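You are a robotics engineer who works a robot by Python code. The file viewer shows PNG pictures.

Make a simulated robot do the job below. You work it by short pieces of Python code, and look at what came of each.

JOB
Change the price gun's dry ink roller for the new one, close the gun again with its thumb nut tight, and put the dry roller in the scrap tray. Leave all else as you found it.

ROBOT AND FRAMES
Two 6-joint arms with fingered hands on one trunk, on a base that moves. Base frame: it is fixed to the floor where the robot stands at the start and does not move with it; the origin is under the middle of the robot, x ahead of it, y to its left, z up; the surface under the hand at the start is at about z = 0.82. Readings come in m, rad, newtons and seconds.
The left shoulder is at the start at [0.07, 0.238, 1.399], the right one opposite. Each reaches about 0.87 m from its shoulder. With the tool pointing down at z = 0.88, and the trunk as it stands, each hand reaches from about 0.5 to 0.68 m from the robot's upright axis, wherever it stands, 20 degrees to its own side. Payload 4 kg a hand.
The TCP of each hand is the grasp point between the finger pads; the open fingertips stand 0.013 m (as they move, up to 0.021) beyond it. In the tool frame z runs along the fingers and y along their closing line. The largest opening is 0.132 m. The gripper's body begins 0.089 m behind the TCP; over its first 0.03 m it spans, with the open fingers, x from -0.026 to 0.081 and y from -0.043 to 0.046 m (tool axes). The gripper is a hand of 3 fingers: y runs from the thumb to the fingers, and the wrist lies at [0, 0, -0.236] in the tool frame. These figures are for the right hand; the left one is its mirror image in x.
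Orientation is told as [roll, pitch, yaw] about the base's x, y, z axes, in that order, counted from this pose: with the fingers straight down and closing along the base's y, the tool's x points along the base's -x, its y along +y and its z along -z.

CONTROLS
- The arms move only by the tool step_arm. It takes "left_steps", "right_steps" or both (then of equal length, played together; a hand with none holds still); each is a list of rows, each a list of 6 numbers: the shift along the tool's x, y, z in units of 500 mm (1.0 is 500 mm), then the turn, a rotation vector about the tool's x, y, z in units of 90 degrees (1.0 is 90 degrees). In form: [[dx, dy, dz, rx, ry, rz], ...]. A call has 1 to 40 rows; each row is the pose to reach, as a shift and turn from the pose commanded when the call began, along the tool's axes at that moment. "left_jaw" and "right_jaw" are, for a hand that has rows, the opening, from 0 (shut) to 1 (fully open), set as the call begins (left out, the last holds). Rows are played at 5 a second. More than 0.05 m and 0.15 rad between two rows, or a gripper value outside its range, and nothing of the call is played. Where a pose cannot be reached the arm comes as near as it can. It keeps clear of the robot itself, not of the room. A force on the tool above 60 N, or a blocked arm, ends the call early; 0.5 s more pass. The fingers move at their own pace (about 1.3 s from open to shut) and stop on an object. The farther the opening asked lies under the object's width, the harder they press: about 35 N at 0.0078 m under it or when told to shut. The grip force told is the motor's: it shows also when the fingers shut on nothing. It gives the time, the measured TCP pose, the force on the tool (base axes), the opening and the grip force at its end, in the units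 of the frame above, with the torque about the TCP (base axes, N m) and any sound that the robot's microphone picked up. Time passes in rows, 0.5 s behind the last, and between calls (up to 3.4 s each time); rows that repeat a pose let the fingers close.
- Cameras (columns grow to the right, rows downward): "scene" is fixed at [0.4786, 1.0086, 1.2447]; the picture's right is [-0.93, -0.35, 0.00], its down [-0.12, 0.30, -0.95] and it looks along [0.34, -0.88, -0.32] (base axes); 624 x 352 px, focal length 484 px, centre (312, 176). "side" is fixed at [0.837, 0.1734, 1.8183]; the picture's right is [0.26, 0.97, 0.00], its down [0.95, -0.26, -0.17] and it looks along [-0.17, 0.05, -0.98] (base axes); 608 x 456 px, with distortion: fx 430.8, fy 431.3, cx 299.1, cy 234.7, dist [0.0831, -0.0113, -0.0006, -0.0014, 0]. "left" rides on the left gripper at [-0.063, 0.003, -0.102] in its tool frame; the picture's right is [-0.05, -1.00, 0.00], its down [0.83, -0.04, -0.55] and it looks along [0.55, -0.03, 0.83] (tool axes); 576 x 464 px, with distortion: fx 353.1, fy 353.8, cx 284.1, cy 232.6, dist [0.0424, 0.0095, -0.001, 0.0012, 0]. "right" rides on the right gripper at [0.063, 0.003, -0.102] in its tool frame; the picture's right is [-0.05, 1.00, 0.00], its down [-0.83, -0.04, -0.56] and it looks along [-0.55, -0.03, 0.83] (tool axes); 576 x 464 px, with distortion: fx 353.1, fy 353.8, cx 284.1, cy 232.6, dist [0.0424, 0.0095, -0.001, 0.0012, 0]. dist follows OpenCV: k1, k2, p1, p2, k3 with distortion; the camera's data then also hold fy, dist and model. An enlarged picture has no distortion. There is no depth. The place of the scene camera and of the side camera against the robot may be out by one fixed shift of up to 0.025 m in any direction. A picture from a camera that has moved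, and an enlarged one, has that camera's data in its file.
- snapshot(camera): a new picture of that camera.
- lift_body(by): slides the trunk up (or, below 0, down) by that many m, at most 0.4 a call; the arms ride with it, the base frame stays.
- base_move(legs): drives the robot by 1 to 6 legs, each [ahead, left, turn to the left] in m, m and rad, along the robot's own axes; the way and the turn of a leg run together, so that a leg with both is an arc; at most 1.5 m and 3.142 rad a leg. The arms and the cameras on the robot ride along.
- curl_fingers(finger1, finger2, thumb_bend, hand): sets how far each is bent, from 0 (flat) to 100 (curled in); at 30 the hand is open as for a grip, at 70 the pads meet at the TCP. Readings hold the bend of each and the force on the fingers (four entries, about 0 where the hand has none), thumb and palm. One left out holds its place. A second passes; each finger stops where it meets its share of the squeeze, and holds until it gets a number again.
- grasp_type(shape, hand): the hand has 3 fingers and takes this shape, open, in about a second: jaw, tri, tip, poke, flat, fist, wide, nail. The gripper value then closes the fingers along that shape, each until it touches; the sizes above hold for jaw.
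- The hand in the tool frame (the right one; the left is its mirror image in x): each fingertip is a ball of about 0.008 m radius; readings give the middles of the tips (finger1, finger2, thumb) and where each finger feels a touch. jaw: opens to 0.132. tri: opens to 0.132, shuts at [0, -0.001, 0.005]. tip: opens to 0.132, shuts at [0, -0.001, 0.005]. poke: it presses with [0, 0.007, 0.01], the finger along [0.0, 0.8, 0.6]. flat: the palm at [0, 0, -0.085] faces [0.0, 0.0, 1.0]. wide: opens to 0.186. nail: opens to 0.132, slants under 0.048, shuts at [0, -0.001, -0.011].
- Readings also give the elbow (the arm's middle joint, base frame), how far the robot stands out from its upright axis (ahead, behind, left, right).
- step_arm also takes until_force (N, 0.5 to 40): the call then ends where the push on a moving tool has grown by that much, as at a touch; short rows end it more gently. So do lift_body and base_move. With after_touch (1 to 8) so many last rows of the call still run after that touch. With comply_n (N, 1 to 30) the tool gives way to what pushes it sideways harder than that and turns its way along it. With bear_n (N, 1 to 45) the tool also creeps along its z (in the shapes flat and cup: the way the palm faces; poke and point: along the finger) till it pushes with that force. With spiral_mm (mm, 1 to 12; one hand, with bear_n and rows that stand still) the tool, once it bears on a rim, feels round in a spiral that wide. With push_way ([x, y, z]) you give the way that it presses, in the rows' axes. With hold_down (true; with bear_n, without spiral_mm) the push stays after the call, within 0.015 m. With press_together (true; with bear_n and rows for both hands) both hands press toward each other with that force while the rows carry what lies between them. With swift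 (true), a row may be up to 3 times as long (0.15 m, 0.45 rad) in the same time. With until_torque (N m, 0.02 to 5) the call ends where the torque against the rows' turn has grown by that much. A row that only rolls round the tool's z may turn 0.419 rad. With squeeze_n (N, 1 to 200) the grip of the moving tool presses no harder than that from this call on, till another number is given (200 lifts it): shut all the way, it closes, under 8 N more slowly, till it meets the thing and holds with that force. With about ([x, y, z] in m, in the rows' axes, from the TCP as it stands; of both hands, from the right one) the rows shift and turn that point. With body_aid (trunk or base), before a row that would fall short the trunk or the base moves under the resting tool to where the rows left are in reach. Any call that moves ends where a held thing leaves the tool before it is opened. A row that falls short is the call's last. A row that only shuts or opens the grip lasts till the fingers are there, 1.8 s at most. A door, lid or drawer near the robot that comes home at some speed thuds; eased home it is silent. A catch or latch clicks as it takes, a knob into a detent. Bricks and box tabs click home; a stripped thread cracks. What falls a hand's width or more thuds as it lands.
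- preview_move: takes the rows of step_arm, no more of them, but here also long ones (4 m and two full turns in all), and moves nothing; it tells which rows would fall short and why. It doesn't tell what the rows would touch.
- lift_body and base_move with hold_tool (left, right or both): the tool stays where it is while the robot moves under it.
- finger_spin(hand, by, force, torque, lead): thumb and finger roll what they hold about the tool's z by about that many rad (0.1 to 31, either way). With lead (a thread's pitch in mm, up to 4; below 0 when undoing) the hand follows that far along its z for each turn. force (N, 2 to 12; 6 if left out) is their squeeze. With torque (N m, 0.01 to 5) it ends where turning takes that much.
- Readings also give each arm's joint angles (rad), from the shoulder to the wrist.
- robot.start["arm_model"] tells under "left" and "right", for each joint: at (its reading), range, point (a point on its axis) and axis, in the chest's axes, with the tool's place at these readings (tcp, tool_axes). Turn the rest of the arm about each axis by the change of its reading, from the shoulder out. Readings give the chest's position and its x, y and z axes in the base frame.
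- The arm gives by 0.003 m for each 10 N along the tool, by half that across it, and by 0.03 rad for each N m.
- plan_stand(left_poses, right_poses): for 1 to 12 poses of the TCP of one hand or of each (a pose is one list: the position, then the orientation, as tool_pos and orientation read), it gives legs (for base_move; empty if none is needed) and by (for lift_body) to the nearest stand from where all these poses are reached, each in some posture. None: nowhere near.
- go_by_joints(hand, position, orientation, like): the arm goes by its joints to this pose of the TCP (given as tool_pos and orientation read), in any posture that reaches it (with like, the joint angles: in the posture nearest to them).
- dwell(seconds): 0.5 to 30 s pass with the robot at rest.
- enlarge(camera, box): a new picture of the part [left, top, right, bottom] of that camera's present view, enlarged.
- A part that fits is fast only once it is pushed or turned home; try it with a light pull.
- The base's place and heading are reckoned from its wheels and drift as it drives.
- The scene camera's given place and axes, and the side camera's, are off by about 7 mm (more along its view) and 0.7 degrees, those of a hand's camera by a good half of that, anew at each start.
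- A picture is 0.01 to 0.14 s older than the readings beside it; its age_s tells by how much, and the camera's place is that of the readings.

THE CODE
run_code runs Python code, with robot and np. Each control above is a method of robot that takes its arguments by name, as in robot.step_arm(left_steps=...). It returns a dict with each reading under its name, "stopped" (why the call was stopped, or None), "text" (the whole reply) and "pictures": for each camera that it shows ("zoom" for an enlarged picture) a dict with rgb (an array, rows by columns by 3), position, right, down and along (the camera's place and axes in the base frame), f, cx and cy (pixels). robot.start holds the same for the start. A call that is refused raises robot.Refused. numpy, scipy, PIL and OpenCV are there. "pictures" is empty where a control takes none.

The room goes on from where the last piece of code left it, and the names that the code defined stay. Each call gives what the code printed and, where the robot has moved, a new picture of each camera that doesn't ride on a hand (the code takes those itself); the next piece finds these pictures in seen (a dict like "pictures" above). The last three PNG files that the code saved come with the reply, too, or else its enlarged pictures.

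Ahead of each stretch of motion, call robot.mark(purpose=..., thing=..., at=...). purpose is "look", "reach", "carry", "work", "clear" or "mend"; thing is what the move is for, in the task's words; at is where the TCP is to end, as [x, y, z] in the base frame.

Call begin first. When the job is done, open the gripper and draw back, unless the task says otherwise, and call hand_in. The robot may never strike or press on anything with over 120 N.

Request:
begin()

```text
The code runs in /workdir/runs/start0.
time: 0.0
left_tool_pos: [0.4071, 0.3805, 1.0607]
left_orientation: [-0.004, 0.0, 0.0]
left_ft_force: [-0.1, -0.1, 0.2]
left_ft_torque: [0.05, 0.01, 0.03]
left_width: 0.1317
left_grip_force: 0.0
left_shape: jaw
left_bend: [30.0, 30.0, 30.0]
left_finger forces: [0.1, 0.0, 0.0, 0.0, 0.1, 0.1]
left_fingertips: [[-0.0112, 0.0742, 0.0043], [0.0117, 0.0741, 0.0048], [-0.0003, -0.0752, 0.0043]]
left_joint angles: [0.108, 0.808, 0.0, 2.07, 0.918, -2.005, 1.963]
left_elbow: [0.1232, 0.4713, 1.1839]
right_tool_pos: [0.6168, -0.0668, 1.0311]
right_orientation: [0.0, 0.003, 0.001]
right_ft_force: [-0.3, 0.4, 0.4]
right_ft_torque: [0.01, 0.02, -0.03]
right_width: 0.1319
right_grip_force: 0.0
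right_shape: jaw
right_bend: [30.0, 30.0, 30.0]
right_finger forces: [0.1, 0.0, 0.1, 0.0, 0.0, 0.0]
right_fingertips: [[0.0118, 0.0738, 0.0059], [-0.0114, 0.0738, 0.0051], [0.0004, -0.0753, 0.0039]]
right_joint angles: [0.806, -0.337, 0.0, 1.019, -0.241, -1.845, -1.389]
right_elbow: [0.3114, -0.1328, 1.212]
trunk travel left (down, up): [-0.844, 0.096]
robot x, y, heading: [0.0035, 0.0007, 0.001]
stands out: [0.66, 0.235, 0.549, 0.306]
chest position: [0.0032, 0.0013, 1.3986]
chest axes: [[1.0, 0.0, -0.0027], [0.0, 1.0, -0.0013], [0.0027, 0.0013, 1.0]]
at 0 s; pictures: scene, side
```

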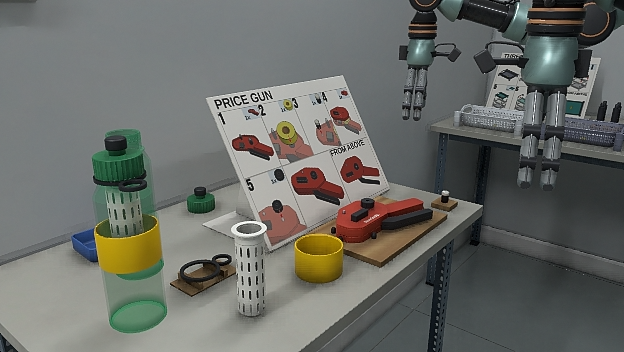

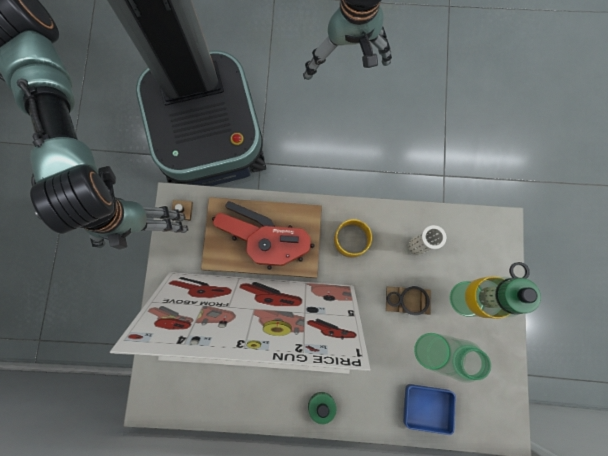

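```python
from PIL import Image
import cv2
def save(p,name):
    Image.fromarray(p['rgb']).save(name)
def enl(cam,box,name):
    r=robot.enlarge(camera=cam,box=box)
    p=r['pictures']['zoom']; save(p,name); return p
z1=enl('scene',[200,70,400,260],'z1.png')
z2=enl('side',[160,180,340,290],'z2.png')
z3=enl('scene',[320,175,470,275],'z3.png')
print(z1['rgb'].shape, {k:v for k,v in z1.items() if k!='rgb'})
print(robot.start.keys())
print(robot.start['arm_model'])
```

```text
(352, 624, 3) {'position': array([0.4786, 1.0086, 1.2447]), 'right': array([-0.9349, -0.3548,  0.    ]), 'down': array([-0.1151,  0.3034, -0.9459]), 'along': array([ 0.3356, -0.8844, -0.3245]), 'f': 895.9, 'cx': 334.2, 'cy': 196.4, 'age_s': 0.036}
dict_keys(['stopped', 'text', 'time', 'left_tool_pos', 'left_orientation', 'left_ft_force', 'left_ft_torque', 'left_width', 'left_grip_force', 'left_shape', 'left_bend', 'left_finger forces', 'left_fingertips', 'left_joint angles', 'left_elbow', 'right_tool_pos', 'right_orientation', 'right_ft_force', 'right_ft_torque', 'right_width', 'right_grip_force', 'right_shape', 'right_bend', 'right_finger forces', 'right_fingertips', 'right_joint angles', 'right_elbow', 'trunk travel left (down, up)', 'robot x, y, heading', 'stands out', 'chest position', 'chest axes', 'pictures', 'arm_model'])
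{'left': {'at': [0.10873, 0.80879, 0.0, 2.07048, 0.91735, -2.00556, 1.96332], 'range': [[-1.15192, 2.96706], [-0.40143, 2.56563], [0.0, 0.0], [0.03491, 2.51327], [-2.86234, 2.86234], [-2.00713, 2.00713], [-3.00197, 3.00197]], 'point': [[0.0663, 0.1661, 0.0008], [0.0663, 0.2359, 0.0009], [0.0737, 0.3055, -0.065], [0.1206, 0.4681, -0.2154], [0.2212, 0.452, -0.1888], [0.4004, 0.3776, -0.0974], [0.4008, 0.3776, -0.1524]], 'axis': [[0.0, -1.0, -0.0013], [0.9938, -0.0001, 0.1111], [0.0, 0.0, 0.0], [0.0804, -0.6894, -0.7199], [-0.8355, 0.3472, -0.4259], [-0.3827, -0.9239, -0.0025], [-0.0058, -0.0003, 1.0]], 'slides': [False, False, False, False, False, False, False], 'tcp': [0.4018, 0.3776, -0.3338], 'tool_axes': [[-1.0, 0.0001, -0.0058], [0.0001, 1.0, 0.0003], [0.0058, 0.0003, -1.0]]}, 'right': {'at': [0.80564, -0.3372, 0.0, 1.01945, -0.23998, -1.84481, -1.38928], 'range': [[-1.15192, 2.96706], [-0.40143, 2.56563], [0.0, 0.0], [0.03491, 2.51327], [-2.86234, 2.86234], [-2.00713, 2.00713], [-3.00197, 3.00197]], 'point': [[0.0663, -0.1697, 0.0004], [0.0663, -0.2395, 0.0003], [0.1319, -0.2076, -0.0623], [0.3057, -0.1332, -0.1868], [0.4077, -0.1072, -0.187], [0.6106, -0.0701, -0.1281], [0.6109, -0.07, -0.1831]], 'axis': [[0.0, -1.0, -0.0013], [-0.6907, 0.0009, -0.7232], [0.0, 0.0, 0.0], [0.2393, -0.9434, -0.2297], [0.9458, 0.1729, 0.2749], [0.1802, -0.9836, -0.0011], [0.0041, 0.0019, -1.0]], 'slides': [False, False, False, False, False, False, False], 'tcp': [0.6116, -0.0697, -0.3644], 'tool_axes': [[-1.0, 0.0003, -0.0041], [0.0003, 1.0, 0.0019], [0.0041, 0.0019, -1.0]]}}
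at 0 s; pictures: z1.png, z2.png, z3.png
```

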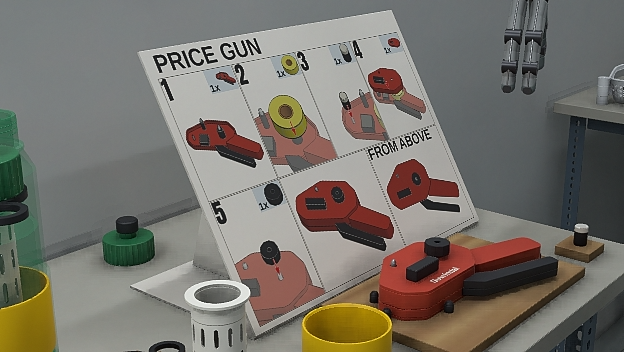

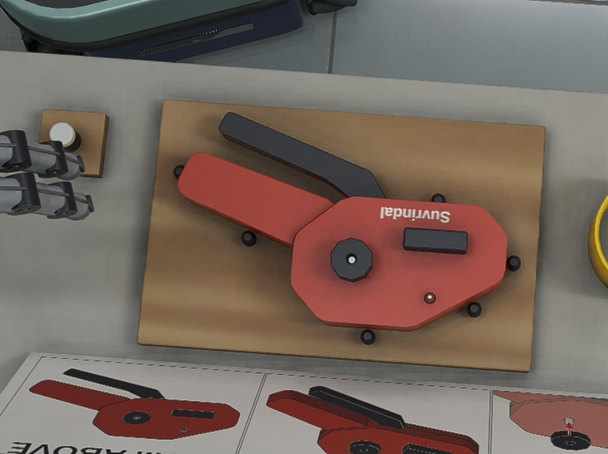

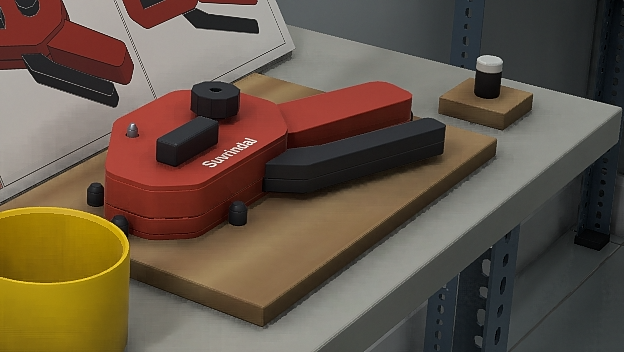

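```python
z1=enl('scene',[212,95,316,170],'z1.png')
z2=enl('scene',[285,82,385,150],'z2.png')
z3=enl('scene',[235,150,395,255],'z3.png')
```

```text
at 0 s; pictures: z1.png, z2.png, z3.png
```

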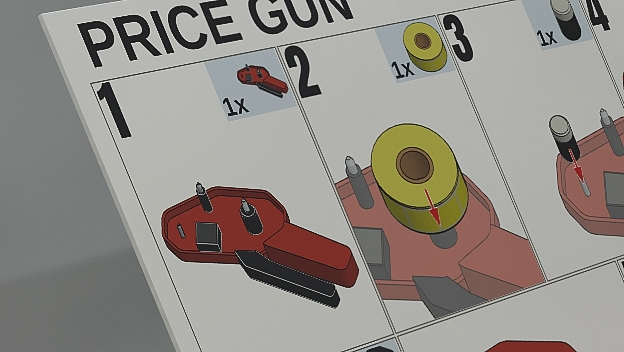

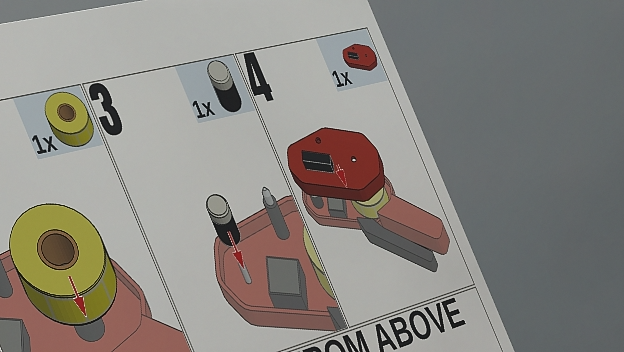

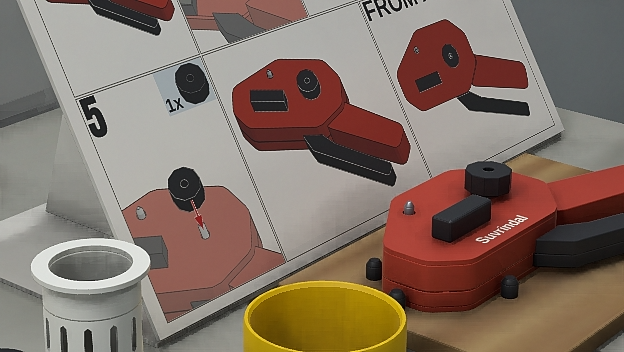

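```python
z1=enl('side',[110,265,250,370],'z1.png')
z2=enl('side',[235,270,375,375],'z2.png')
z3=enl('side',[380,340,530,455],'z3.png')
```

```text
at 0 s; pictures: z1.png, z2.png, z3.png
```

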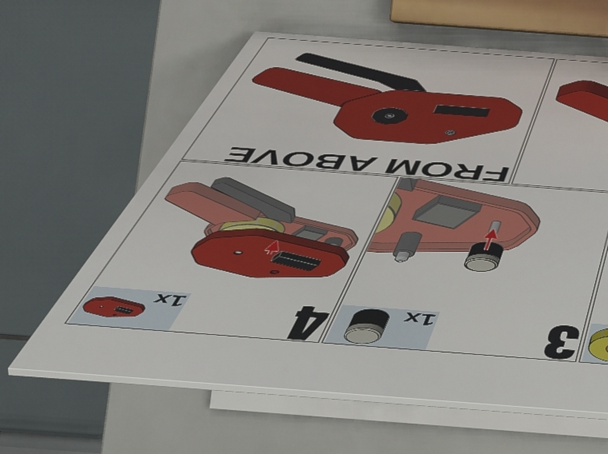

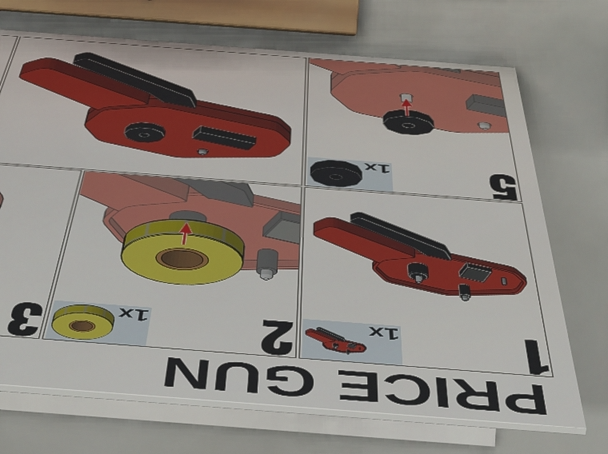

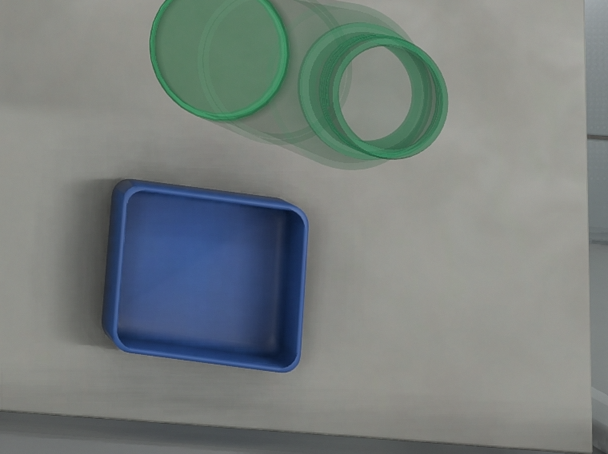

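```python
def ray(p,u,v):
    f=p['f']; fy=p.get('fy',f)
    if 'dist' in p and p['dist'] is not None:
        K=np.array([[f,0,p['cx']],[0,fy,p['cy']],[0,0,1]])
        x,y=cv2.undistortPoints(np.array([[[u,v]]],float),K,np.array(p['dist'],float))[0,0]
    else:
        x,y=(u-p['cx'])/f,(v-p['cy'])/fy
    d=np.array(p['along'])+x*np.array(p['right'])+y*np.array(p['down'])
    return np.array(p['position'],float),d/np.linalg.norm(d)
def onz(p,u,v,z):
    o,d=ray(p,u,v); return o+d*(z-o[2])/d[2]
def tri(*obs):
    A=np.zeros((3,3));b=np.zeros(3);rs=[]
    for p,u,v in obs:
        o,d=ray(p,u,v);M=np.eye(3)-np.outer(d,d);A+=M;b+=M@o;rs.append((o,d))
    X=np.linalg.solve(A,b)
    return X,[float(np.linalg.norm(np.cross(X-o,d))) for o,d in rs]
def proj(p,X):
    X=np.array(X,float)-np.array(p['position'])
    c=np.array([X@np.array(p['right']),X@np.array(p['down']),X@np.array(p['along'])])
    f=p['f']; fy=p.get('fy',f)
    K=np.array([[f,0,p['cx']],[0,fy,p['cy']],[0,0,1]])
    d=np.array(p['dist'],float) if p.get('dist') is not None else np.zeros(5)
    return cv2.projectPoints(c[None],np.zeros(3),np.zeros(3),K,d)[0][0,0]
np.set_printoptions(precision=4,suppress=True)
A1=enl('scene',[325,188,429,247],'z1.png')
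A2=enl('side',[228,205,329,281],'z2.png')
A3=enl('scene',[395,172,499,231],'z3.png')
for p in (A1,A2,A3): print({k:v for k,v in p.items() if k!='rgb'})
print({k:v for k,v in robot.start['pictures']['side'].items() if k!='rgb'})
```

```text
{'position': array([0.4786, 1.0086, 1.2447]), 'right': array([-0.9349, -0.3548,  0.    ]), 'down': array([-0.1151,  0.3034, -0.9459]), 'along': array([ 0.3356, -0.8844, -0.3245]), 'f': 2884.9, 'cx': -75.8, 'cy': -71.6, 'age_s': 0.036}
{'position': array([0.837 , 0.1734, 1.8183]), 'right': array([0.2611, 0.9653, 0.    ]), 'down': array([ 0.9508, -0.2571, -0.173 ]), 'along': array([-0.167 ,  0.0452, -0.9849]), 'f': 2581.2, 'cx': 426.9, 'cy': 177.4, 'age_s': 0.04}
{'position': array([0.4786, 1.0086, 1.2447]), 'right': array([-0.9349, -0.3548,  0.    ]), 'down': array([-0.1151,  0.3034, -0.9459]), 'along': array([ 0.3356, -0.8844, -0.3245]), 'f': 2884.9, 'cx': -493.4, 'cy': 23.9, 'age_s': 0.036}
{'position': array([0.837 , 0.1734, 1.8183]), 'right': array([0.2611, 0.9653, 0.    ]), 'down': array([ 0.9508, -0.2571, -0.173 ]), 'along': array([-0.167 ,  0.0452, -0.9849]), 'f': 430.8, 'cx': 299.1, 'cy': 234.7, 'fy': 431.3, 'dist': array([ 0.0831, -0.0113, -0.0006, -0.0014,  0.    ]), 'model': 'radial', 'age_s': 0.04}
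at 0 s; pictures: z1.png, z2.png, z3.png
```

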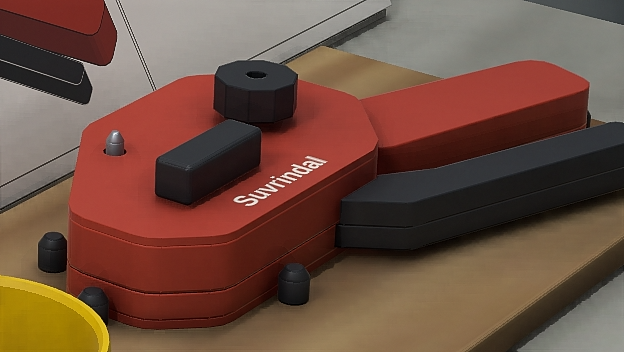

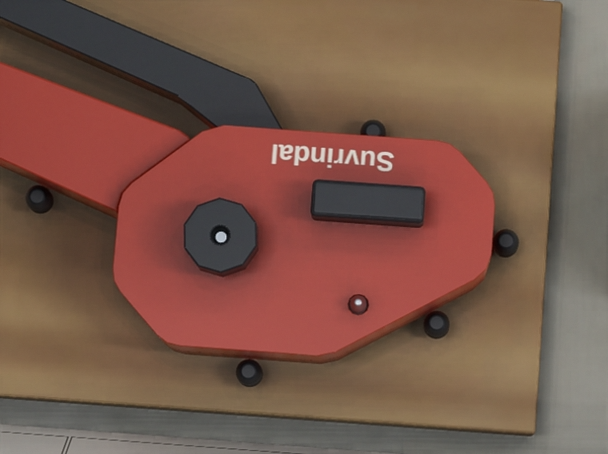

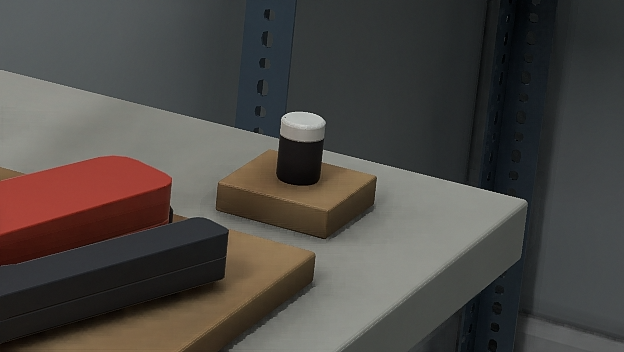

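```python
A4=enl('side',[140,175,241,251],'z1.png')
print('nut top',tri((A1,257,74),(A2,220.5,235)))
print('pin tip',tri((A1,114.5,131),(A2,358.5,302)))
print('rib top corners')
# rib: far end (near the nut) / near end
for a,b in [((259,126),(313,181)),((229,120),(312,217)),((156,159),(423,223)),((187,171),(425,188))]:
    print(tri((A1,*a),(A2,*b)))
print('peg',tri((A1,294,266),(A2,373,129)),tri((A1,52,234),(A2,436,324)),tri((A1,92,290),(A2,507,242)))
R=robot.snapshot(camera='right')['pictures']['right'];save(R,'z2.png')
L=robot.snapshot(camera='left')['pictures']['left'];save(L,'z3.png')
print({k:v for k,v in R.items() if k!='rgb'})
```

```text
nut top (array([0.6855, 0.1395, 0.8907]), [0.0050059887338114815, 0.005005988733811496])
pin tip (array([0.7212, 0.1819, 0.8815]), [0.005162993885113162, 0.005162993885113107])
rib top corners
(array([0.6748, 0.1771, 0.8885]), [0.005204544489675882, 0.005204544489676056])
(array([0.6865, 0.1731, 0.8871]), [0.004348939293529427, 0.004348939293529511])
(array([0.6993, 0.2118, 0.8872]), [0.004458598599371542, 0.004458598599371634])
(array([0.6875, 0.216 , 0.8868]), [0.005055505765991063, 0.005055505765991043])
peg (array([0.6553, 0.2042, 0.8549]), [0.005189039796820628, 0.005189039796820301]) (array([0.7333, 0.2081, 0.8544]), [0.005161051002587748, 0.005161051002587617]) (array([0.7097, 0.2419, 0.8542]), [0.004624677129519959, 0.004624677129519802])
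{'position': array([ 0.5545, -0.0633,  1.1328]), 'right': array([ 0.052 ,  0.9986, -0.0012]), 'down': array([ 0.8313, -0.0426,  0.5541]), 'along': array([ 0.5533, -0.0297, -0.8324]), 'f': 353.1, 'cx': 284.1, 'cy': 232.6, 'fy': 353.8, 'dist': array([ 0.0424,  0.0095, -0.001 ,  0.0012,  0.    ]), 'model': 'radial', 'age_s': 0.052}
at 0 s; pictures: z1.png, z2.png, z3.png
```

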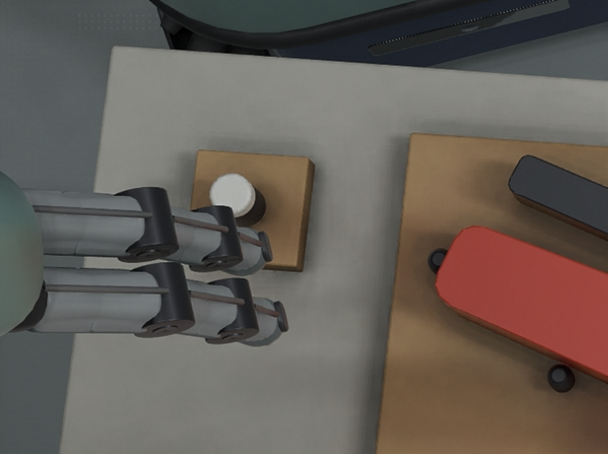

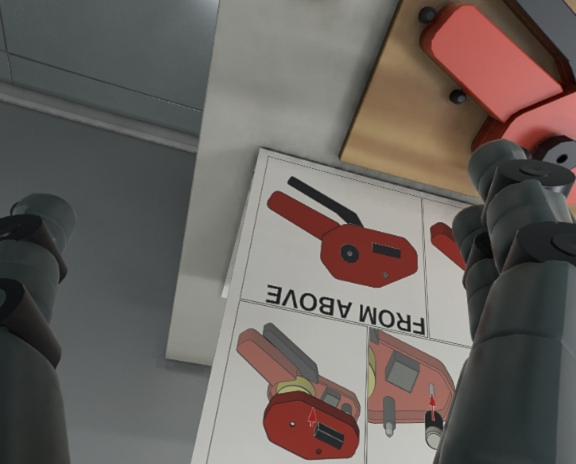

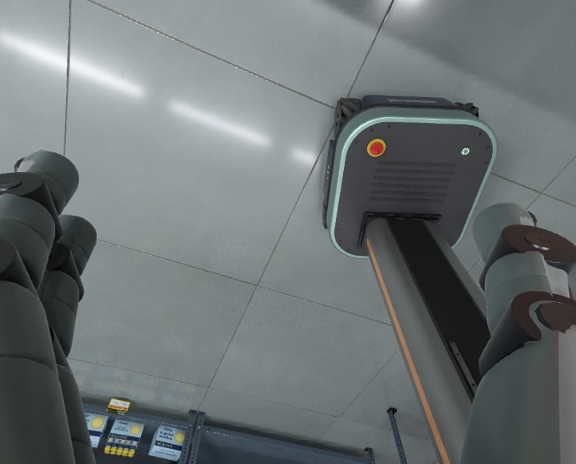

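```python
from scipy.spatial.transform import Rotation as Rot
R0=np.diag([-1.,1,-1])
def Rm(o): return Rot.from_euler('xyz',o).as_matrix()@R0
def ori(Rw): return Rot.from_matrix(Rw@R0.T).as_euler('xyz')
def tips(st,h):
    return np.array(st[h+'_tool_pos'])+np.array(st[h+'_fingertips'])@Rm(st[h+'_orientation']).T
S0=robot.start
from PIL import ImageDraw
def overlay(p,pts,name,r=4,col=(255,255,0),rad=None):
    im=Image.fromarray(p['rgb']);d=ImageDraw.Draw(im)
    for X in pts:
        u,v=proj(p,X)
        rr=r
        if rad: rr=rad*p['f']/((np.array(X)-p['position'])@p['along'])
        d.ellipse([u-rr,v-rr,u+rr,v+rr],outline=col)
    im.save(name)
B1=enl('scene',[360,75,464,134],'z1.png')
B2=enl('scene',[485,145,589,204],'z2.png')
B3=enl('side',[295,15,396,91],'z3.png')
overlay(B1,tips(S0,'right'),'z1.png',rad=.008);overlay(B2,tips(S0,'left'),'z2.png',rad=.008);overlay(B3,tips(S0,'left'),'z3.png',rad=.008)
for p,h in((B1,'right'),(B2,'left'),(B3,'left'),(A4,'right'),(R,'right'),(L,'left')): print([proj(p,X) for X in tips(S0,h)])
sc=S0['pictures']['scene'];sd=S0['pictures']['side']
for n,a,b in[('TL',(207,97),(370,369)),('TR',(343,75),(110,352)),('BR',(390,189),(171,272)),('BL',(271,252),(354,286)),('tablecorner',(483,205),(159,182))]:
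    print(n,tri((sc,*a),(sd,*b)))
print('tray',onz(sd,429,408,.83),'roller',tri((A3,302,120),(A4,232,195)))
```

```text
[array([400.3362, 282.6683]), array([333.0451, 275.4502]), array([425.8145, 197.6332])]
[array([344.013 , 278.7842]), array([481.7311, 297.0792]), array([353.1352,  65.137 ])]
[array([534.9549, 247.3948]), array([513.2819, 185.0133]), array([ 72.0975, 328.879 ])]
[array([245.0147, 227.0372]), array([260.481 , 296.5243]), array([-218.9016,  383.3446])]
[array([512.4863, 167.5836]), array([492.9911, 229.662 ]), array([ 67.3211, 221.954 ])]
[array([ 55.5612, 176.2715]), array([ 76.9476, 234.9307]), array([502.7142, 226.1101])]
TL (array([0.9588, 0.2618, 1.0961]), [0.00478107758871182, 0.004781077588711973])
TR (array([ 0.8244, -0.1308,  1.0968]), [0.0058310506349444876, 0.005831050634944508])
BR (array([ 0.6842, -0.0807,  0.8385]), [0.0065021864866217265, 0.006502186486621441])
BL (array([0.8193, 0.3091, 0.835 ]), [0.003018140716907419, 0.0030181407169077063])
tablecorner (array([ 0.4707, -0.0639,  0.8352]), [0.006425995676556412, 0.006425995676556287])
tray [1.1051 0.3891 0.83  ] roller (array([ 0.5517, -0.0265,  0.868 ]), [0.006056924717187352, 0.006056924717187553])
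at 0 s; pictures: z1.png, z2.png, z3.png
```

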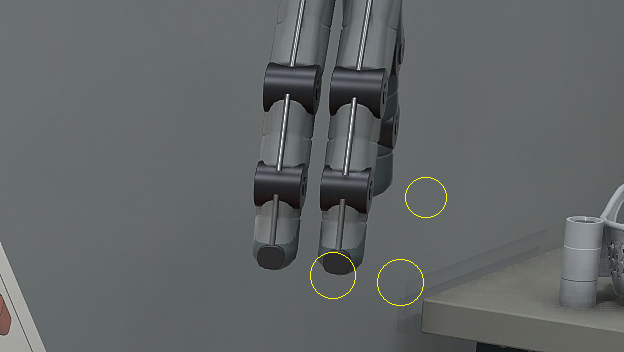

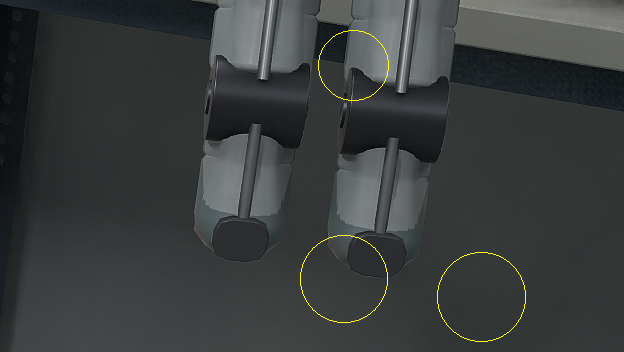

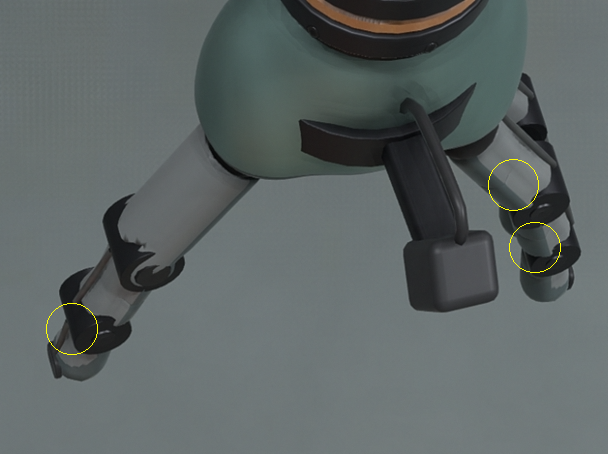

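```python
C1=enl('right',[336,0,576,193],'z1.png')
C2=enl('right',[150,130,450,372],'z2.png')
C3=enl('side',[195,185,330,286],'z3.png')
print(C1['rgb'].shape)
```

```text
(461, 576, 3)
at 0 s; pictures: z1.png, z2.png, z3.png
```

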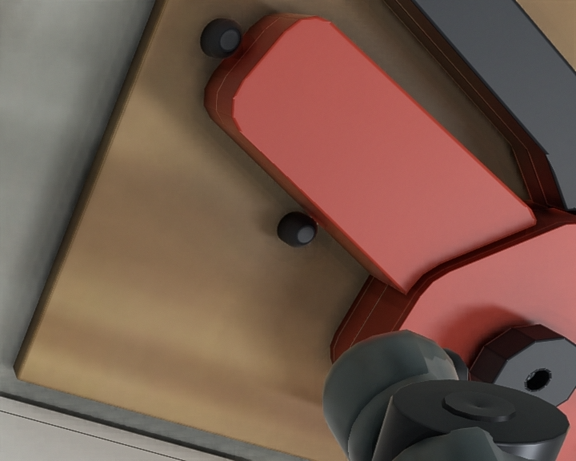

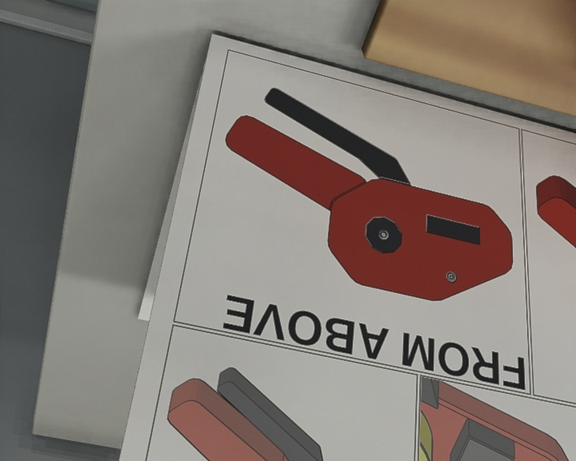

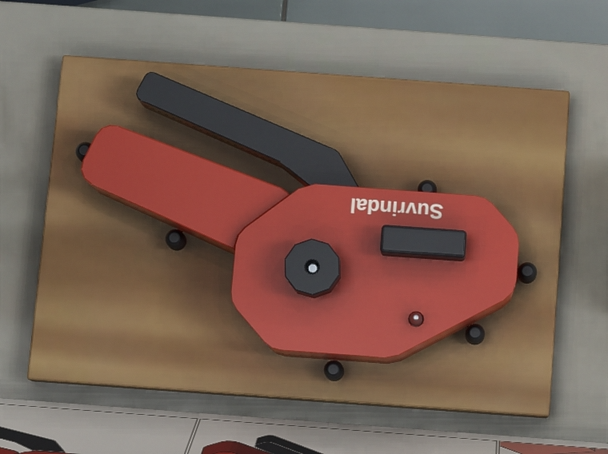

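```python
C4=enl('right',[416,120,576,249],'z1.png')
C5=enl('right',[0,170,160,299],'z2.png')
C6=enl('scene',[325,170,495,275],'z3.png')
```

```text
at 0 s; pictures: z1.png, z2.png, z3.png
```

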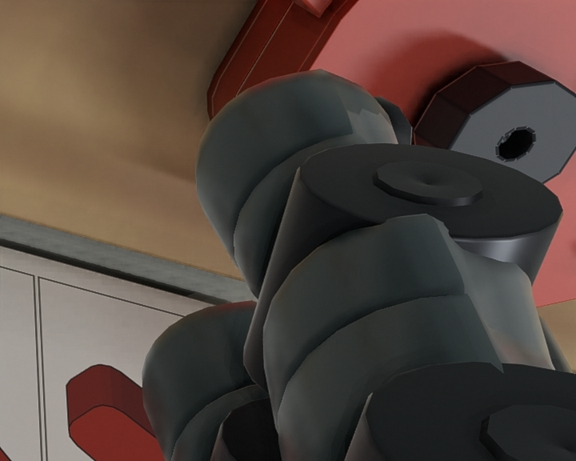

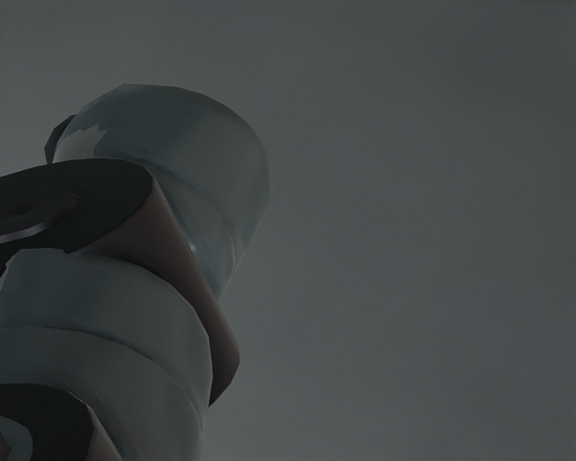

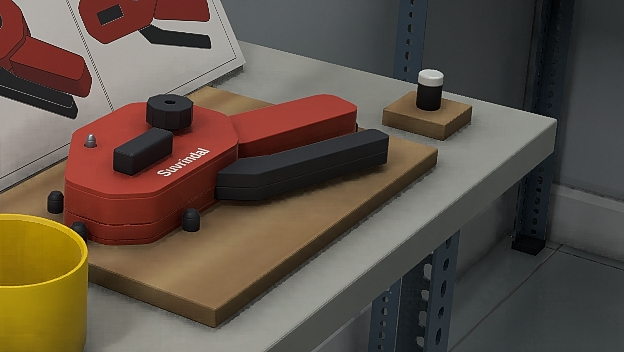

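```python
from scipy.optimize import least_squares
CAMS=['scene','side','right','left']
CORR={c:np.zeros(6) for c in CAMS}; SHIFT=np.zeros(3)
def corrected(p,cam,corr=None,shift=None):
    c=(CORR if corr is None else corr)[cam]; s=SHIFT if shift is None else shift
    M=np.array([p['right'],p['down'],p['along']],float).T
    U,_,Vt=np.linalg.svd(M); M=U@Vt
    q=dict(p); q['position']=np.array(p['position'])+M@c[:3]+(s if cam in('scene','side') else 0)
    M2=M@Rot.from_rotvec(c[3:]).as_matrix()
    q['right'],q['down'],q['along']=M2.T
    return q
def nrm(p,u,v):
    f=p['f']; fy=p.get('fy',f)
    if p.get('dist') is not None:
        K=np.array([[f,0,p['cx']],[0,fy,p['cy']],[0,0,1]])
        return cv2.undistortPoints(np.array([[[u,v]]],float),K,np.array(p['dist'],float))[0,0]
    return np.array([(u-p['cx'])/f,(v-p['cy'])/fy])
tR=tips(S0,'right');tL=tips(S0,'left')
# (cam,picture,point name or xyz,u,v,sigma px)
OBS=[('scene',B1,tR[0],341,250,3),('scene',B1,tR[1],275,245,3),('scene',B1,tR[2],372,174,4),
('scene',B2,tL[0],240,217,5),('scene',B2,tL[1],374,232,5),
('side',B3,tL[0],546,279,4),('side',B3,tL[2],82,356,4),('side',A4,tR[0],241,251,4),('side',A4,tR[1],256,321,4),
('right',C4,tR[0],298,165,12),('right',C4,tR[1],225,385,12),('right',C5,tR[2],165,180,12),
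('scene',A1,'nut',257,74,1.5),('side',A2,'nut',220.5,235,1.5),('right',C4,'nut',516,144,2),
('scene',A1,'pin',114.5,131,1.5),('side',A2,'pin',358.5,302,1.5),
('scene',A1,'pegA',294,266,1.5),('side',A2,'pegA',373,129,1.5),
('scene',A1,'pegB',52,235,1.5),('side',A2,'pegB',436,324,1.5),
('scene',A1,'pegC',92,290,2),('side',A2,'pegC',507,242,1.5),
('side',A4,'pegD',560,377,1.5),('right',C1,'pegD',305,234,1.5),
('side',A4,'pegE',437,259,2),('right',C1,'pegE',229,42,1.5),
('scene',A3,'roller',302.5,120,1.5),('side',A4,'roller',232,195,1.5),
('scene',A3,'tc',527,201,2),('side',A4,'tc',113,46,2),
('scene',A3,'b1',315,254,2),('side',A4,'b1',412,134,2),
('scene',C6,'b2',216,311,1.5),('side',C3,'b2',568,92,1.5),
('scene',C6,'b3',207,86,1.5),('side',C3,'b3',29,379,1.5),('right',C1,'b3',19,378,2),
('scene',sc,'cBR',390,189,1),('side',sd,'cBR',171,272,1),('right',C2,'cBR',212,34,2),
('scene',sc,'cTL',207,97,1),('side',sd,'cTL',370,369,1),('scene',sc,'cTR',343,75,1),('side',sd,'cTR',110,352,1),
('side',sd,'tc2',124,426,1),('right',C2,'tc2',32,434,2)]
def BA(OBS,extra=None,verbose=True):
    global CORR,SHIFT
    names=sorted({o[2] for o in OBS if isinstance(o[2],str)})
    X0=[]
    for n in names:
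        ob=[(corrected(o[1],o[0]),o[3],o[4]) for o in OBS if isinstance(o[2],str) and o[2]==n]
        X0.append(tri(*ob)[0])
    N=[nrm(o[1],o[3],o[4]) for o in OBS]
    def un(x): return {c:x[6*i:6*i+6] for i,c in enumerate(CAMS)},x[24:27],dict(zip(names,x[27:].reshape(-1,3)))
    def res(x):
        corr,s,P=un(x);r=[];cache={}
        for o,n in zip(OBS,N):
            k=id(o[1])
            if k not in cache: cache[k]=corrected(o[1],o[0],corr,s)
            q=cache[k];X=(P[o[2]] if isinstance(o[2],str) else o[2])-q['position']
            z=X@q['along'];r+=list((np.array([X@q['right'],X@q['down']])/z-n)*o[1]['f']/o[5])
        for c in CAMS:
            k=1 if c in('scene','side') else .6
            r+=list(corr[c][:3]/(np.array([.004,.004,.006])*k))+list(corr[c][3:]/(.008*k))
        r+=list(s/.015)
        if extra: r+=extra(P)
        return np.array(r)
    x0=np.concatenate([CORR[c] for c in CAMS]+[SHIFT]+X0)
    so=least_squares(res,x0,x_scale=1e-3)
    CORR,SHIFT,P=un(so.x)
    if verbose:
        print('cost',so.cost,'shift',SHIFT);[print(c,CORR[c]) for c in CAMS]
        for i,o in enumerate(OBS):
            if np.abs(so.fun[2*i:2*i+2]).max()>1.5: print('res',i,o[0],o[2],so.fun[2*i:2*i+2])
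        for n in names: print(n,P[n])
    return P
P=BA(OBS,lambda P:[(P['b1'][2]-P['b2'][2])/.0005,(P['b1'][2]-P['b3'][2])/.0005,(P['tc'][2]-P['tc2'][2])/.0005]+[(P['pegA'][2]-P[k][2])/.0005 for k in('pegB','pegC','pegD','pegE')])
```

```text
cost 10.731242955237214 shift [-0.0131  0.0025 -0.0068]
scene [ 0.0003  0.0028 -0.0021 -0.0008  0.0073 -0.0025]
side [-0.0014  0.     -0.0043 -0.0023  0.003  -0.0084]
right [ 0.0051  0.0004  0.0017 -0.0019  0.0041 -0.0003]
left [-0.  0. -0. -0. -0. -0.]
b1 [0.5215 0.0405 0.8312]
b2 [0.6062 0.2901 0.831 ]
b3 [ 0.6813 -0.0134  0.8312]
cBR [ 0.6688 -0.0847  0.8243]
cTL [0.9446 0.2646 1.0864]
cTR [ 0.8106 -0.1328  1.0856]
nut [0.6698 0.1408 0.8794]
pegA [0.6394 0.206  0.8434]
pegB [0.7177 0.2104 0.8432]
pegC [0.694  0.2444 0.8433]
pegD [0.6319 0.0756 0.8431]
pegE [0.5762 0.0412 0.8435]
pin [0.7056 0.1838 0.8704]
roller [ 0.535  -0.0276  0.8555]
tc [ 0.453  -0.0682  0.8198]
tc2 [ 0.9629 -0.2414  0.8198]
at 0 s; pictures: none, as the robot has not moved
```

```python
a1=corrected(A1,'scene');a2=corrected(A2,'side');a3=corrected(A3,'scene');a4=corrected(A4,'side');sdc=corrected(sd,'side');scc=corrected(sc,'scene')
print('cover corners',tri((a1,69,211),(a2,487,276)),tri((a1,145,240),(a2,495,195)),tri((a1,231,238),(a2,452,143)),tri((a1,378,146),(a2,216,126)))
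for a,b in [((259,126),(313,181)),((229,120),(312,217)),((156,159),(423,223)),((187,171),(425,188))]:
    print('rib',tri((a1,*a),(a2,*b)))
poly=[(216,126),(452,143),(495,195),(487,276),(328,356),(170,346),(113,272),(120,195)]
COV=np.array([onz(a2,u,v,.865) for u,v in poly]);print(COV)
print('nut dia',np.linalg.norm(onz(a2,183,236,.879)-onz(a2,258,236,.879)))
d=(P['nut']-a1['position'])@a1['along'];print('nut w,h',85*d/a1['f'],(122-89)*d/a1['f']/.92)
d=(P['roller']-a3['position'])@a3['along'];print('roller cap w, body w,h, cap h',46*d/a3['f'],44*d/a3['f'],(184-128)*d/a3['f']/.93,13*d/a3['f']/.93)
print('block',tri((a3,328,210),(a4,314,157)))
print('tray',[onz(sdc,u,v,.845) for u,v in[(408,385),(456,391),(454,434),(405,428)]])
print('yellow',tri((scc,319,245),(sdc,354,237)),'white',tri((scc,250,229),(sdc,434,237)),'bottle',tri((scc,116,140),(sdc,527,295)),'open bottle',tri((scc,123,133),(sdc,472,363)))
print('table', [onz(sdc,u,v,.82) for u,v in[(159,182),(523,208),(530,453),(124,426)]])
try:
    r=robot.plan_stand(right_poses=[[.67,.141,.875,0,0,0],[.535,-.028,.85,0,0,0],[.69,.22,.85,0,0,0],[.67,.141,.95,0,0,0]],left_poses=[[.67,.195,.87,0,0,0],[.67,.195,.96,0,0,0]]);print(r['text'])
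except Exception as e: print(e)
z=enl('scene',[330,170,624,352],'z1.png');z=enl('side',[100,20,330,200],'z2.png')
```

```text
cover corners (array([0.7064, 0.2322, 0.8625]), [0.000871012353678362, 0.000871012353678458]) (array([0.6781, 0.2432, 0.8623]), [0.00029746862948318385, 0.0002974686294829666]) (array([0.6545, 0.2326, 0.8622]), [0.0007029421729931952, 0.000702942172993195]) (array([0.6266, 0.1486, 0.8632]), [9.334952656323537e-05, 9.33495265633258e-05])
rib (array([0.659 , 0.1787, 0.8773]), [0.00031601995418974047, 0.00031601995418940263])
rib (array([0.6708, 0.1748, 0.8759]), [0.0006231410018538352, 0.000623141001853827])
rib (array([0.6836, 0.2139, 0.8762]), [0.00033182506564557426, 0.0003318250656459404])
rib (array([0.6718, 0.2181, 0.8758]), [0.0003434211319262895, 0.0003434211319262427])
[[0.627  0.1487 0.865 ]
 [0.6557 0.2326 0.865 ]
 [0.6788 0.2431 0.865 ]
 [0.7075 0.2324 0.865 ]
 [0.7215 0.1679 0.865 ]
 [0.7031 0.1123 0.865 ]
 [0.671  0.0984 0.865 ]
 [0.6434 0.1077 0.865 ]]
nut dia 0.027497416266139524
nut w,h 0.028210822471818588 0.011904822782225235
roller cap w, body w,h, cap h 0.01706578027562784 0.016323789828861412 0.022339497321999975 0.005185954735464279
block (array([0.5212, 0.0017, 0.8329]), [0.00020299960263291434, 0.0002029996026326883])
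tray [array([1.0357, 0.3636, 0.845 ]), array([1.0713, 0.4578, 0.845 ]), array([1.1493, 0.4261, 0.845 ]), array([1.1144, 0.3316, 0.845 ])]
yellow (array([0.7023, 0.337 , 0.8689]), [0.00024244241465351258, 0.00024244241465340677]) white (array([0.7534, 0.4786, 0.9517]), [0.0006924505026750141, 0.0006924505026750112]) bottle (array([0.8962, 0.5506, 1.081 ]), [0.00047044721319901734, 0.0004704472131988863]) open bottle (array([0.9839, 0.438 , 1.0556]), [0.0021347949938006197, 0.002134794993800411])
table [array([ 0.4524, -0.0663,  0.82  ]), array([0.7296, 0.7435, 0.82  ]), array([1.2283, 0.5726, 0.82  ]), array([ 0.9626, -0.2407,  0.82  ])]
legs: None
by: None
at 0 s; pictures: scene, side, z1.png, z2.png
```

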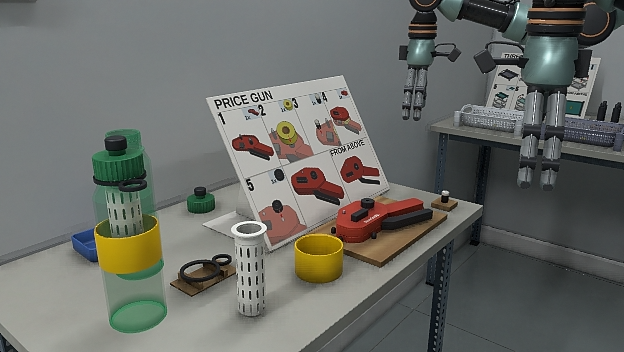

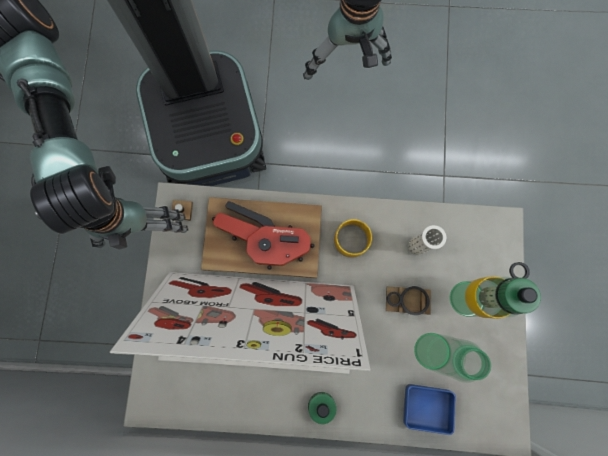

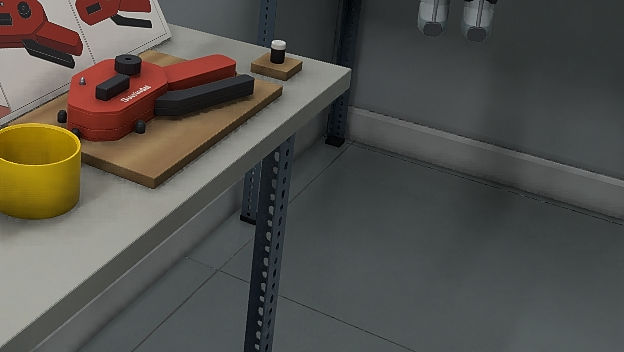

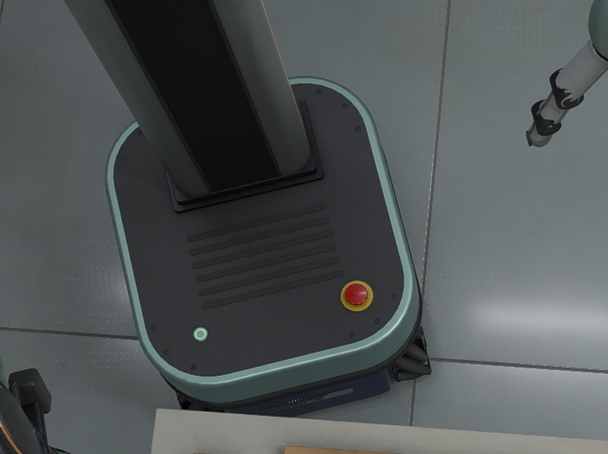

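```python
AM=S0['arm_model']
def fk(h,q):
    m=AM[h];Rc=np.eye(3);t=np.zeros(3);pts=[]
    for i in range(7):
        a=np.array(m['axis'][i]);p=np.array(m['point'][i]);pts.append(Rc@p+t)
        if np.linalg.norm(a)<.5: continue
        Ri=Rot.from_rotvec(a/np.linalg.norm(a)*(q[i]-m['at'][i])).as_matrix()
        t=Rc@(p-Ri@p)+t;Rc=Rc@Ri
    return Rc@np.array(m['tcp'])+t,Rc@np.array(m['tool_axes']).T,pts
def ik(h,pos,Rw,stand,q0=None):
    x,y,hd,zc=stand;Rb=Rot.from_euler('z',hd).as_matrix();o=np.array([x,y,zc])
    p=Rb.T@(np.array(pos)-o);Rt=Rb.T@Rw
    rg=np.array(AM[h]['range']);idx=[0,1,3,4,5,6]
    q0=np.array(AM[h]['at'] if q0 is None else q0,float)
    def f(v):
        q=np.zeros(7);q[idx]=v;a,b,_=fk(h,q)
        return np.r_[a-p,.2*Rot.from_matrix(b@Rt.T).as_rotvec()]
    so=least_squares(f,np.clip(q0[idx],rg[idx,0]+1e-3,rg[idx,1]-1e-3),bounds=(rg[idx,0],rg[idx,1]))
    q=np.zeros(7);q[idx]=so.x;pts=fk(h,q)[2]
    return q,np.linalg.norm(so.fun),np.minimum(q-rg[:,0],rg[:,1]-q)[idx].min(),Rb@pts[3]+o
TH=np.radians(-18.9);nv=np.array([np.cos(TH),np.sin(TH),0]);uv=np.array([-np.sin(TH),np.cos(TH),0])
def W(n,u,z): return n*nv+u*uv+np.array([0,0,z])
def NU(X): return np.array([X@nv,X@uv,X[2]])
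YR=TH+np.pi/2;YL=TH-np.pi/2
tg=[('right',W(.588,.35,.875),YR),('right',W(.588,.35,.96),YR),('right',W(.57,.435,.85),YR),('right',W(.57,.435,.94),YR),('right',W(.515,.147,.85),YR),('right',W(.515,.147,.94),YR),('left',W(.571,.403,.87),YL),('left',W(.571,.403,.97),YL),('left',W(.45,.65,1.02),YL)]
for n0,u0,hd,zc in[(.05,.33,TH,1.4),(.08,.33,TH,1.4),(.12,.33,TH,1.4),(.08,.2,0,1.4),(.12,.2,0,1.4),(.08,.33,TH,1.45)]:
    s=W(n0,u0,0);print('stand',s[:2],hd,zc)
    for h,p,yw in tg:
        q,e,m,el=ik(h,p,Rm([0,0,yw]),(s[0],s[1],hd,zc));print('  ',h,NU(p),q.round(2),round(e,4),round(m,2),NU(el).round(2))
```

```text
stand [0.1542 0.296 ] -0.32986722862692824 1.4
   right [0.588 0.35  0.875] [ 0.72 -0.4   0.    0.58 -0.22 -1.4  -2.82] 0.0247 0.0 [0.33 0.22 1.2 ]
   right [0.588 0.35  0.96 ] [ 0.7  -0.4   0.    0.89 -0.16 -1.71 -2.88] 0.0437 0.0 [0.33 0.22 1.19]
   right [0.57  0.435 0.85 ] [ 0.95 -0.4   0.    0.03  0.02 -1.02 -2.82] 0.0656 0.0 [0.37 0.22 1.25]
   right [0.57  0.435 0.94 ] [ 1.11 -0.4   0.    0.03  0.12 -1.27 -2.81] 0.0811 0.0 [0.39 0.22 1.3 ]
   right [0.515 0.147 0.85 ] [ 0.19 -0.15  0.    1.44 -0.15 -1.65 -3.  ] 0.0246 0.0 [0.2  0.14 1.09]
   right [0.515 0.147 0.94 ] [ 0.22 -0.13  0.    1.69 -0.07 -1.94 -3.  ] 0.0299 0.0 [0.22 0.13 1.1 ]
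   left [0.571 0.403 0.87 ] [ 0.39 -0.35  0.    1.15 -0.32 -1.57  0.14] 0.0 0.05 [0.26 0.46 1.13]
   left [0.571 0.403 0.97 ] [ 0.43 -0.4   0.    1.41 -0.36 -1.86  0.07] 0.0054 0.0 [0.27 0.44 1.14]
   left [0.45 0.65 1.02] [ 0.03  0.54  0.    2.1   0.64 -2.01  0.31] 0.0118 0.0 [0.16 0.73 1.13]
stand [0.1826 0.2863] -0.32986722862692824 1.4
   right [0.588 0.35  0.875] [ 0.57 -0.4   0.    0.82 -0.21 -1.5  -2.88] 0.0377 0.0 [0.33 0.22 1.17]
   right [0.588 0.35  0.96 ] [ 0.59 -0.4   0.    1.07 -0.14 -1.79 -2.92] 0.0563 0.0 [0.33 0.22 1.17]
   right [0.57  0.435 0.85 ] [ 0.93 -0.4   0.    0.03  0.04 -1.06 -2.83] 0.0732 0.0 [0.4  0.22 1.25]
   right [0.57  0.435 0.94 ] [ 1.09 -0.4   0.    0.03  0.14 -1.32 -2.81] 0.0936 0.0 [0.42 0.22 1.29]
   right [0.515 0.147 0.85 ] [ 0.09 -0.15  0.    1.56 -0.15 -1.67 -3.  ] 0.028 0.0 [0.21 0.14 1.09]
   right [0.515 0.147 0.94 ] [ 0.13 -0.11  0.    1.81 -0.03 -1.96 -3.  ] 0.0327 0.0 [0.22 0.13 1.09]
   left [0.571 0.403 0.87 ] [ 0.28 -0.39  0.    1.3  -0.37 -1.6   0.1 ] 0.0 0.01 [0.26 0.45 1.12]
   left [0.571 0.403 0.97 ] [ 0.35 -0.4   0.    1.52 -0.34 -1.91  0.04] 0.0162 0.0 [0.28 0.44 1.13]
   left [0.45 0.65 1.02] [-0.05  0.6   0.    2.19  0.69 -2.01  0.38] 0.0063 0.0 [0.16 0.75 1.14]
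stand [0.2204 0.2733] -0.32986722862692824 1.4
   right [0.588 0.35  0.875] [ 0.41 -0.4   0.    1.05 -0.19 -1.59 -2.95] 0.0534 0.0 [0.33 0.22 1.14]
   right [0.588 0.35  0.96 ] [ 0.45 -0.4   0.    1.27 -0.12 -1.88 -2.97] 0.0719 0.0 [0.34 0.22 1.15]
   right [0.57  0.435 0.85 ] [ 0.9  -0.4   0.    0.03  0.07 -1.11 -2.84] 0.0872 0.0 [0.44 0.22 1.24]
   right [0.57  0.435 0.94 ] [ 1.06 -0.4   0.    0.03  0.17 -1.38 -2.82] 0.1123 0.0 [0.46 0.22 1.28]
   right [0.515 0.147 0.85 ] [-0.03 -0.15  0.    1.7  -0.12 -1.69 -3.  ] 0.0324 0.0 [0.21 0.14 1.08]
   right [0.515 0.147 0.94 ] [ 0.01 -0.09  0.    1.96  0.02 -1.99 -3.  ] 0.0356 0.0 [0.22 0.12 1.08]
   left [0.571 0.403 0.87 ] [ 0.16 -0.4   0.    1.46 -0.36 -1.64  0.05] 0.0097 0.0 [0.26 0.44 1.11]
   left [0.571 0.403 0.97 ] [ 0.24 -0.4   0.    1.67 -0.31 -1.97 -0.  ] 0.0295 0.0 [0.29 0.44 1.12]
   left [0.45 0.65 1.02] [-0.16  0.7   0.    2.31  0.76 -1.97  0.49] 0.0 0.04 [0.18 0.77 1.15]
stand [0.1405 0.1633] 0 1.4
   right [0.588 0.35  0.875] [ 0.5  -0.4   0.    0.96 -0.32 -1.52 -2.59] 0.0095 0.0 [0.34 0.17 1.16]
   right [0.588 0.35  0.96 ] [ 0.54 -0.4   0.    1.17 -0.25 -1.79 -2.64] 0.0274 0.0 [0.35 0.17 1.16]
   right [0.57  0.435 0.85 ] [ 0.97 -0.4   0.    0.03 -0.1  -1.04 -2.43] 0.0369 0.0 [0.43 0.2  1.26]
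   right [0.57  0.435 0.94 ] [ 1.13 -0.4   0.    0.03  0.01 -1.29 -2.44] 0.0542 0.0 [0.44 0.2  1.3 ]
   right [0.515 0.147 0.85 ] [-0.06 -0.16  0.    1.74 -0.16 -1.68 -2.84] 0.0 0.16 [0.21 0.05 1.08]
   right [0.515 0.147 0.94 ] [-0.02 -0.22  0.    1.98 -0.23 -1.95 -2.9 ] 0.0 0.06 [0.22 0.07 1.09]
   left [0.571 0.403 0.87 ] [ 0.47 -0.4   0.    1.   -0.35 -1.52 -0.12] 0.0016 0.0 [0.26 0.38 1.15]
   left [0.571 0.403 0.97 ] [ 0.53 -0.4   0.    1.24 -0.28 -1.83 -0.18] 0.0221 0.0 [0.27 0.38 1.16]
   left [0.45 0.65 1.02] [ 0.32  0.28  0.    1.76  0.33 -2.01 -0.26] 0.018 0.0 [0.16 0.57 1.12]
stand [0.1783 0.1503] 0 1.4
   right [0.588 0.35  0.875] [ 0.41 -0.4   0.    1.08 -0.27 -1.58 -2.63] 0.0305 0.0 [0.36 0.16 1.14]
   right [0.588 0.35  0.96 ] [ 0.46 -0.4   0.    1.29 -0.2  -1.86 -2.66] 0.0485 0.0 [0.37 0.16 1.15]
   right [0.57  0.435 0.85 ] [ 0.95 -0.4   0.    0.03 -0.04 -1.08 -2.46] 0.0547 0.0 [0.46 0.2  1.25]
   right [0.57  0.435 0.94 ] [ 1.1  -0.4   0.    0.03  0.07 -1.34 -2.46] 0.0772 0.0 [0.48 0.2  1.3 ]
   right [0.515 0.147 0.85 ] [-0.18 -0.23  0.    1.84 -0.23 -1.66 -2.87] 0.0 0.13 [0.21 0.06 1.09]
   right [0.515 0.147 0.94 ] [-0.15 -0.33  0.    2.09 -0.35 -1.92 -2.98] 0.0 0.02 [0.21 0.09 1.1 ]
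   left [0.571 0.403 0.87 ] [ 0.33 -0.4   0.    1.22 -0.35 -1.59 -0.19] 0.0096 0.0 [0.26 0.37 1.13]
   left [0.571 0.403 0.97 ] [ 0.4  -0.4   0.    1.44 -0.28 -1.91 -0.25] 0.0298 0.0 [0.28 0.37 1.14]
   left [0.45 0.65 1.02] [ 0.2   0.41  0.    1.91  0.49 -2.01 -0.16] 0.0176 0.0 [0.15 0.59 1.12]
stand [0.1826 0.2863] -0.32986722862692824 1.45
   right [0.588 0.35  0.875] [ 0.63 -0.4   0.    0.56 -0.26 -1.29 -2.81] 0.0232 0.0 [0.34 0.22 1.23]
   right [0.588 0.35  0.96 ] [ 0.57 -0.4   0.    0.94 -0.18 -1.63 -2.91] 0.0462 0.0 [0.33 0.22 1.22]
   right [0.57  0.435 0.85 ] [ 0.85 -0.4   0.    0.03 -0.02 -0.91 -2.82] 0.0642 0.0 [0.39 0.22 1.28]
   right [0.57  0.435 0.94 ] [ 1.   -0.4   0.    0.03  0.09 -1.18 -2.83] 0.0822 0.0 [0.41 0.22 1.32]
   right [0.515 0.147 0.85 ] [ 0.1  -0.16  0.    1.39 -0.18 -1.5  -3.  ] 0.0228 0.0 [0.21 0.14 1.14]
   right [0.515 0.147 0.94 ] [ 0.1  -0.14  0.    1.68 -0.1  -1.8  -3.  ] 0.031 0.0 [0.21 0.14 1.14]
   left [0.571 0.403 0.87 ] [ 0.3  -0.34  0.    1.12 -0.33 -1.45  0.15] 0.0 0.06 [0.27 0.46 1.17]
   left [0.571 0.403 0.97 ] [ 0.3  -0.4   0.    1.43 -0.36 -1.76  0.06] 0.0073 0.0 [0.26 0.44 1.18]
   left [0.45 0.65 1.02] [-0.08  0.46  0.    2.09  0.5  -1.96  0.24] 0.0 0.05 [0.15 0.71 1.16]
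at 0 s; pictures: none, as the robot has not moved
```

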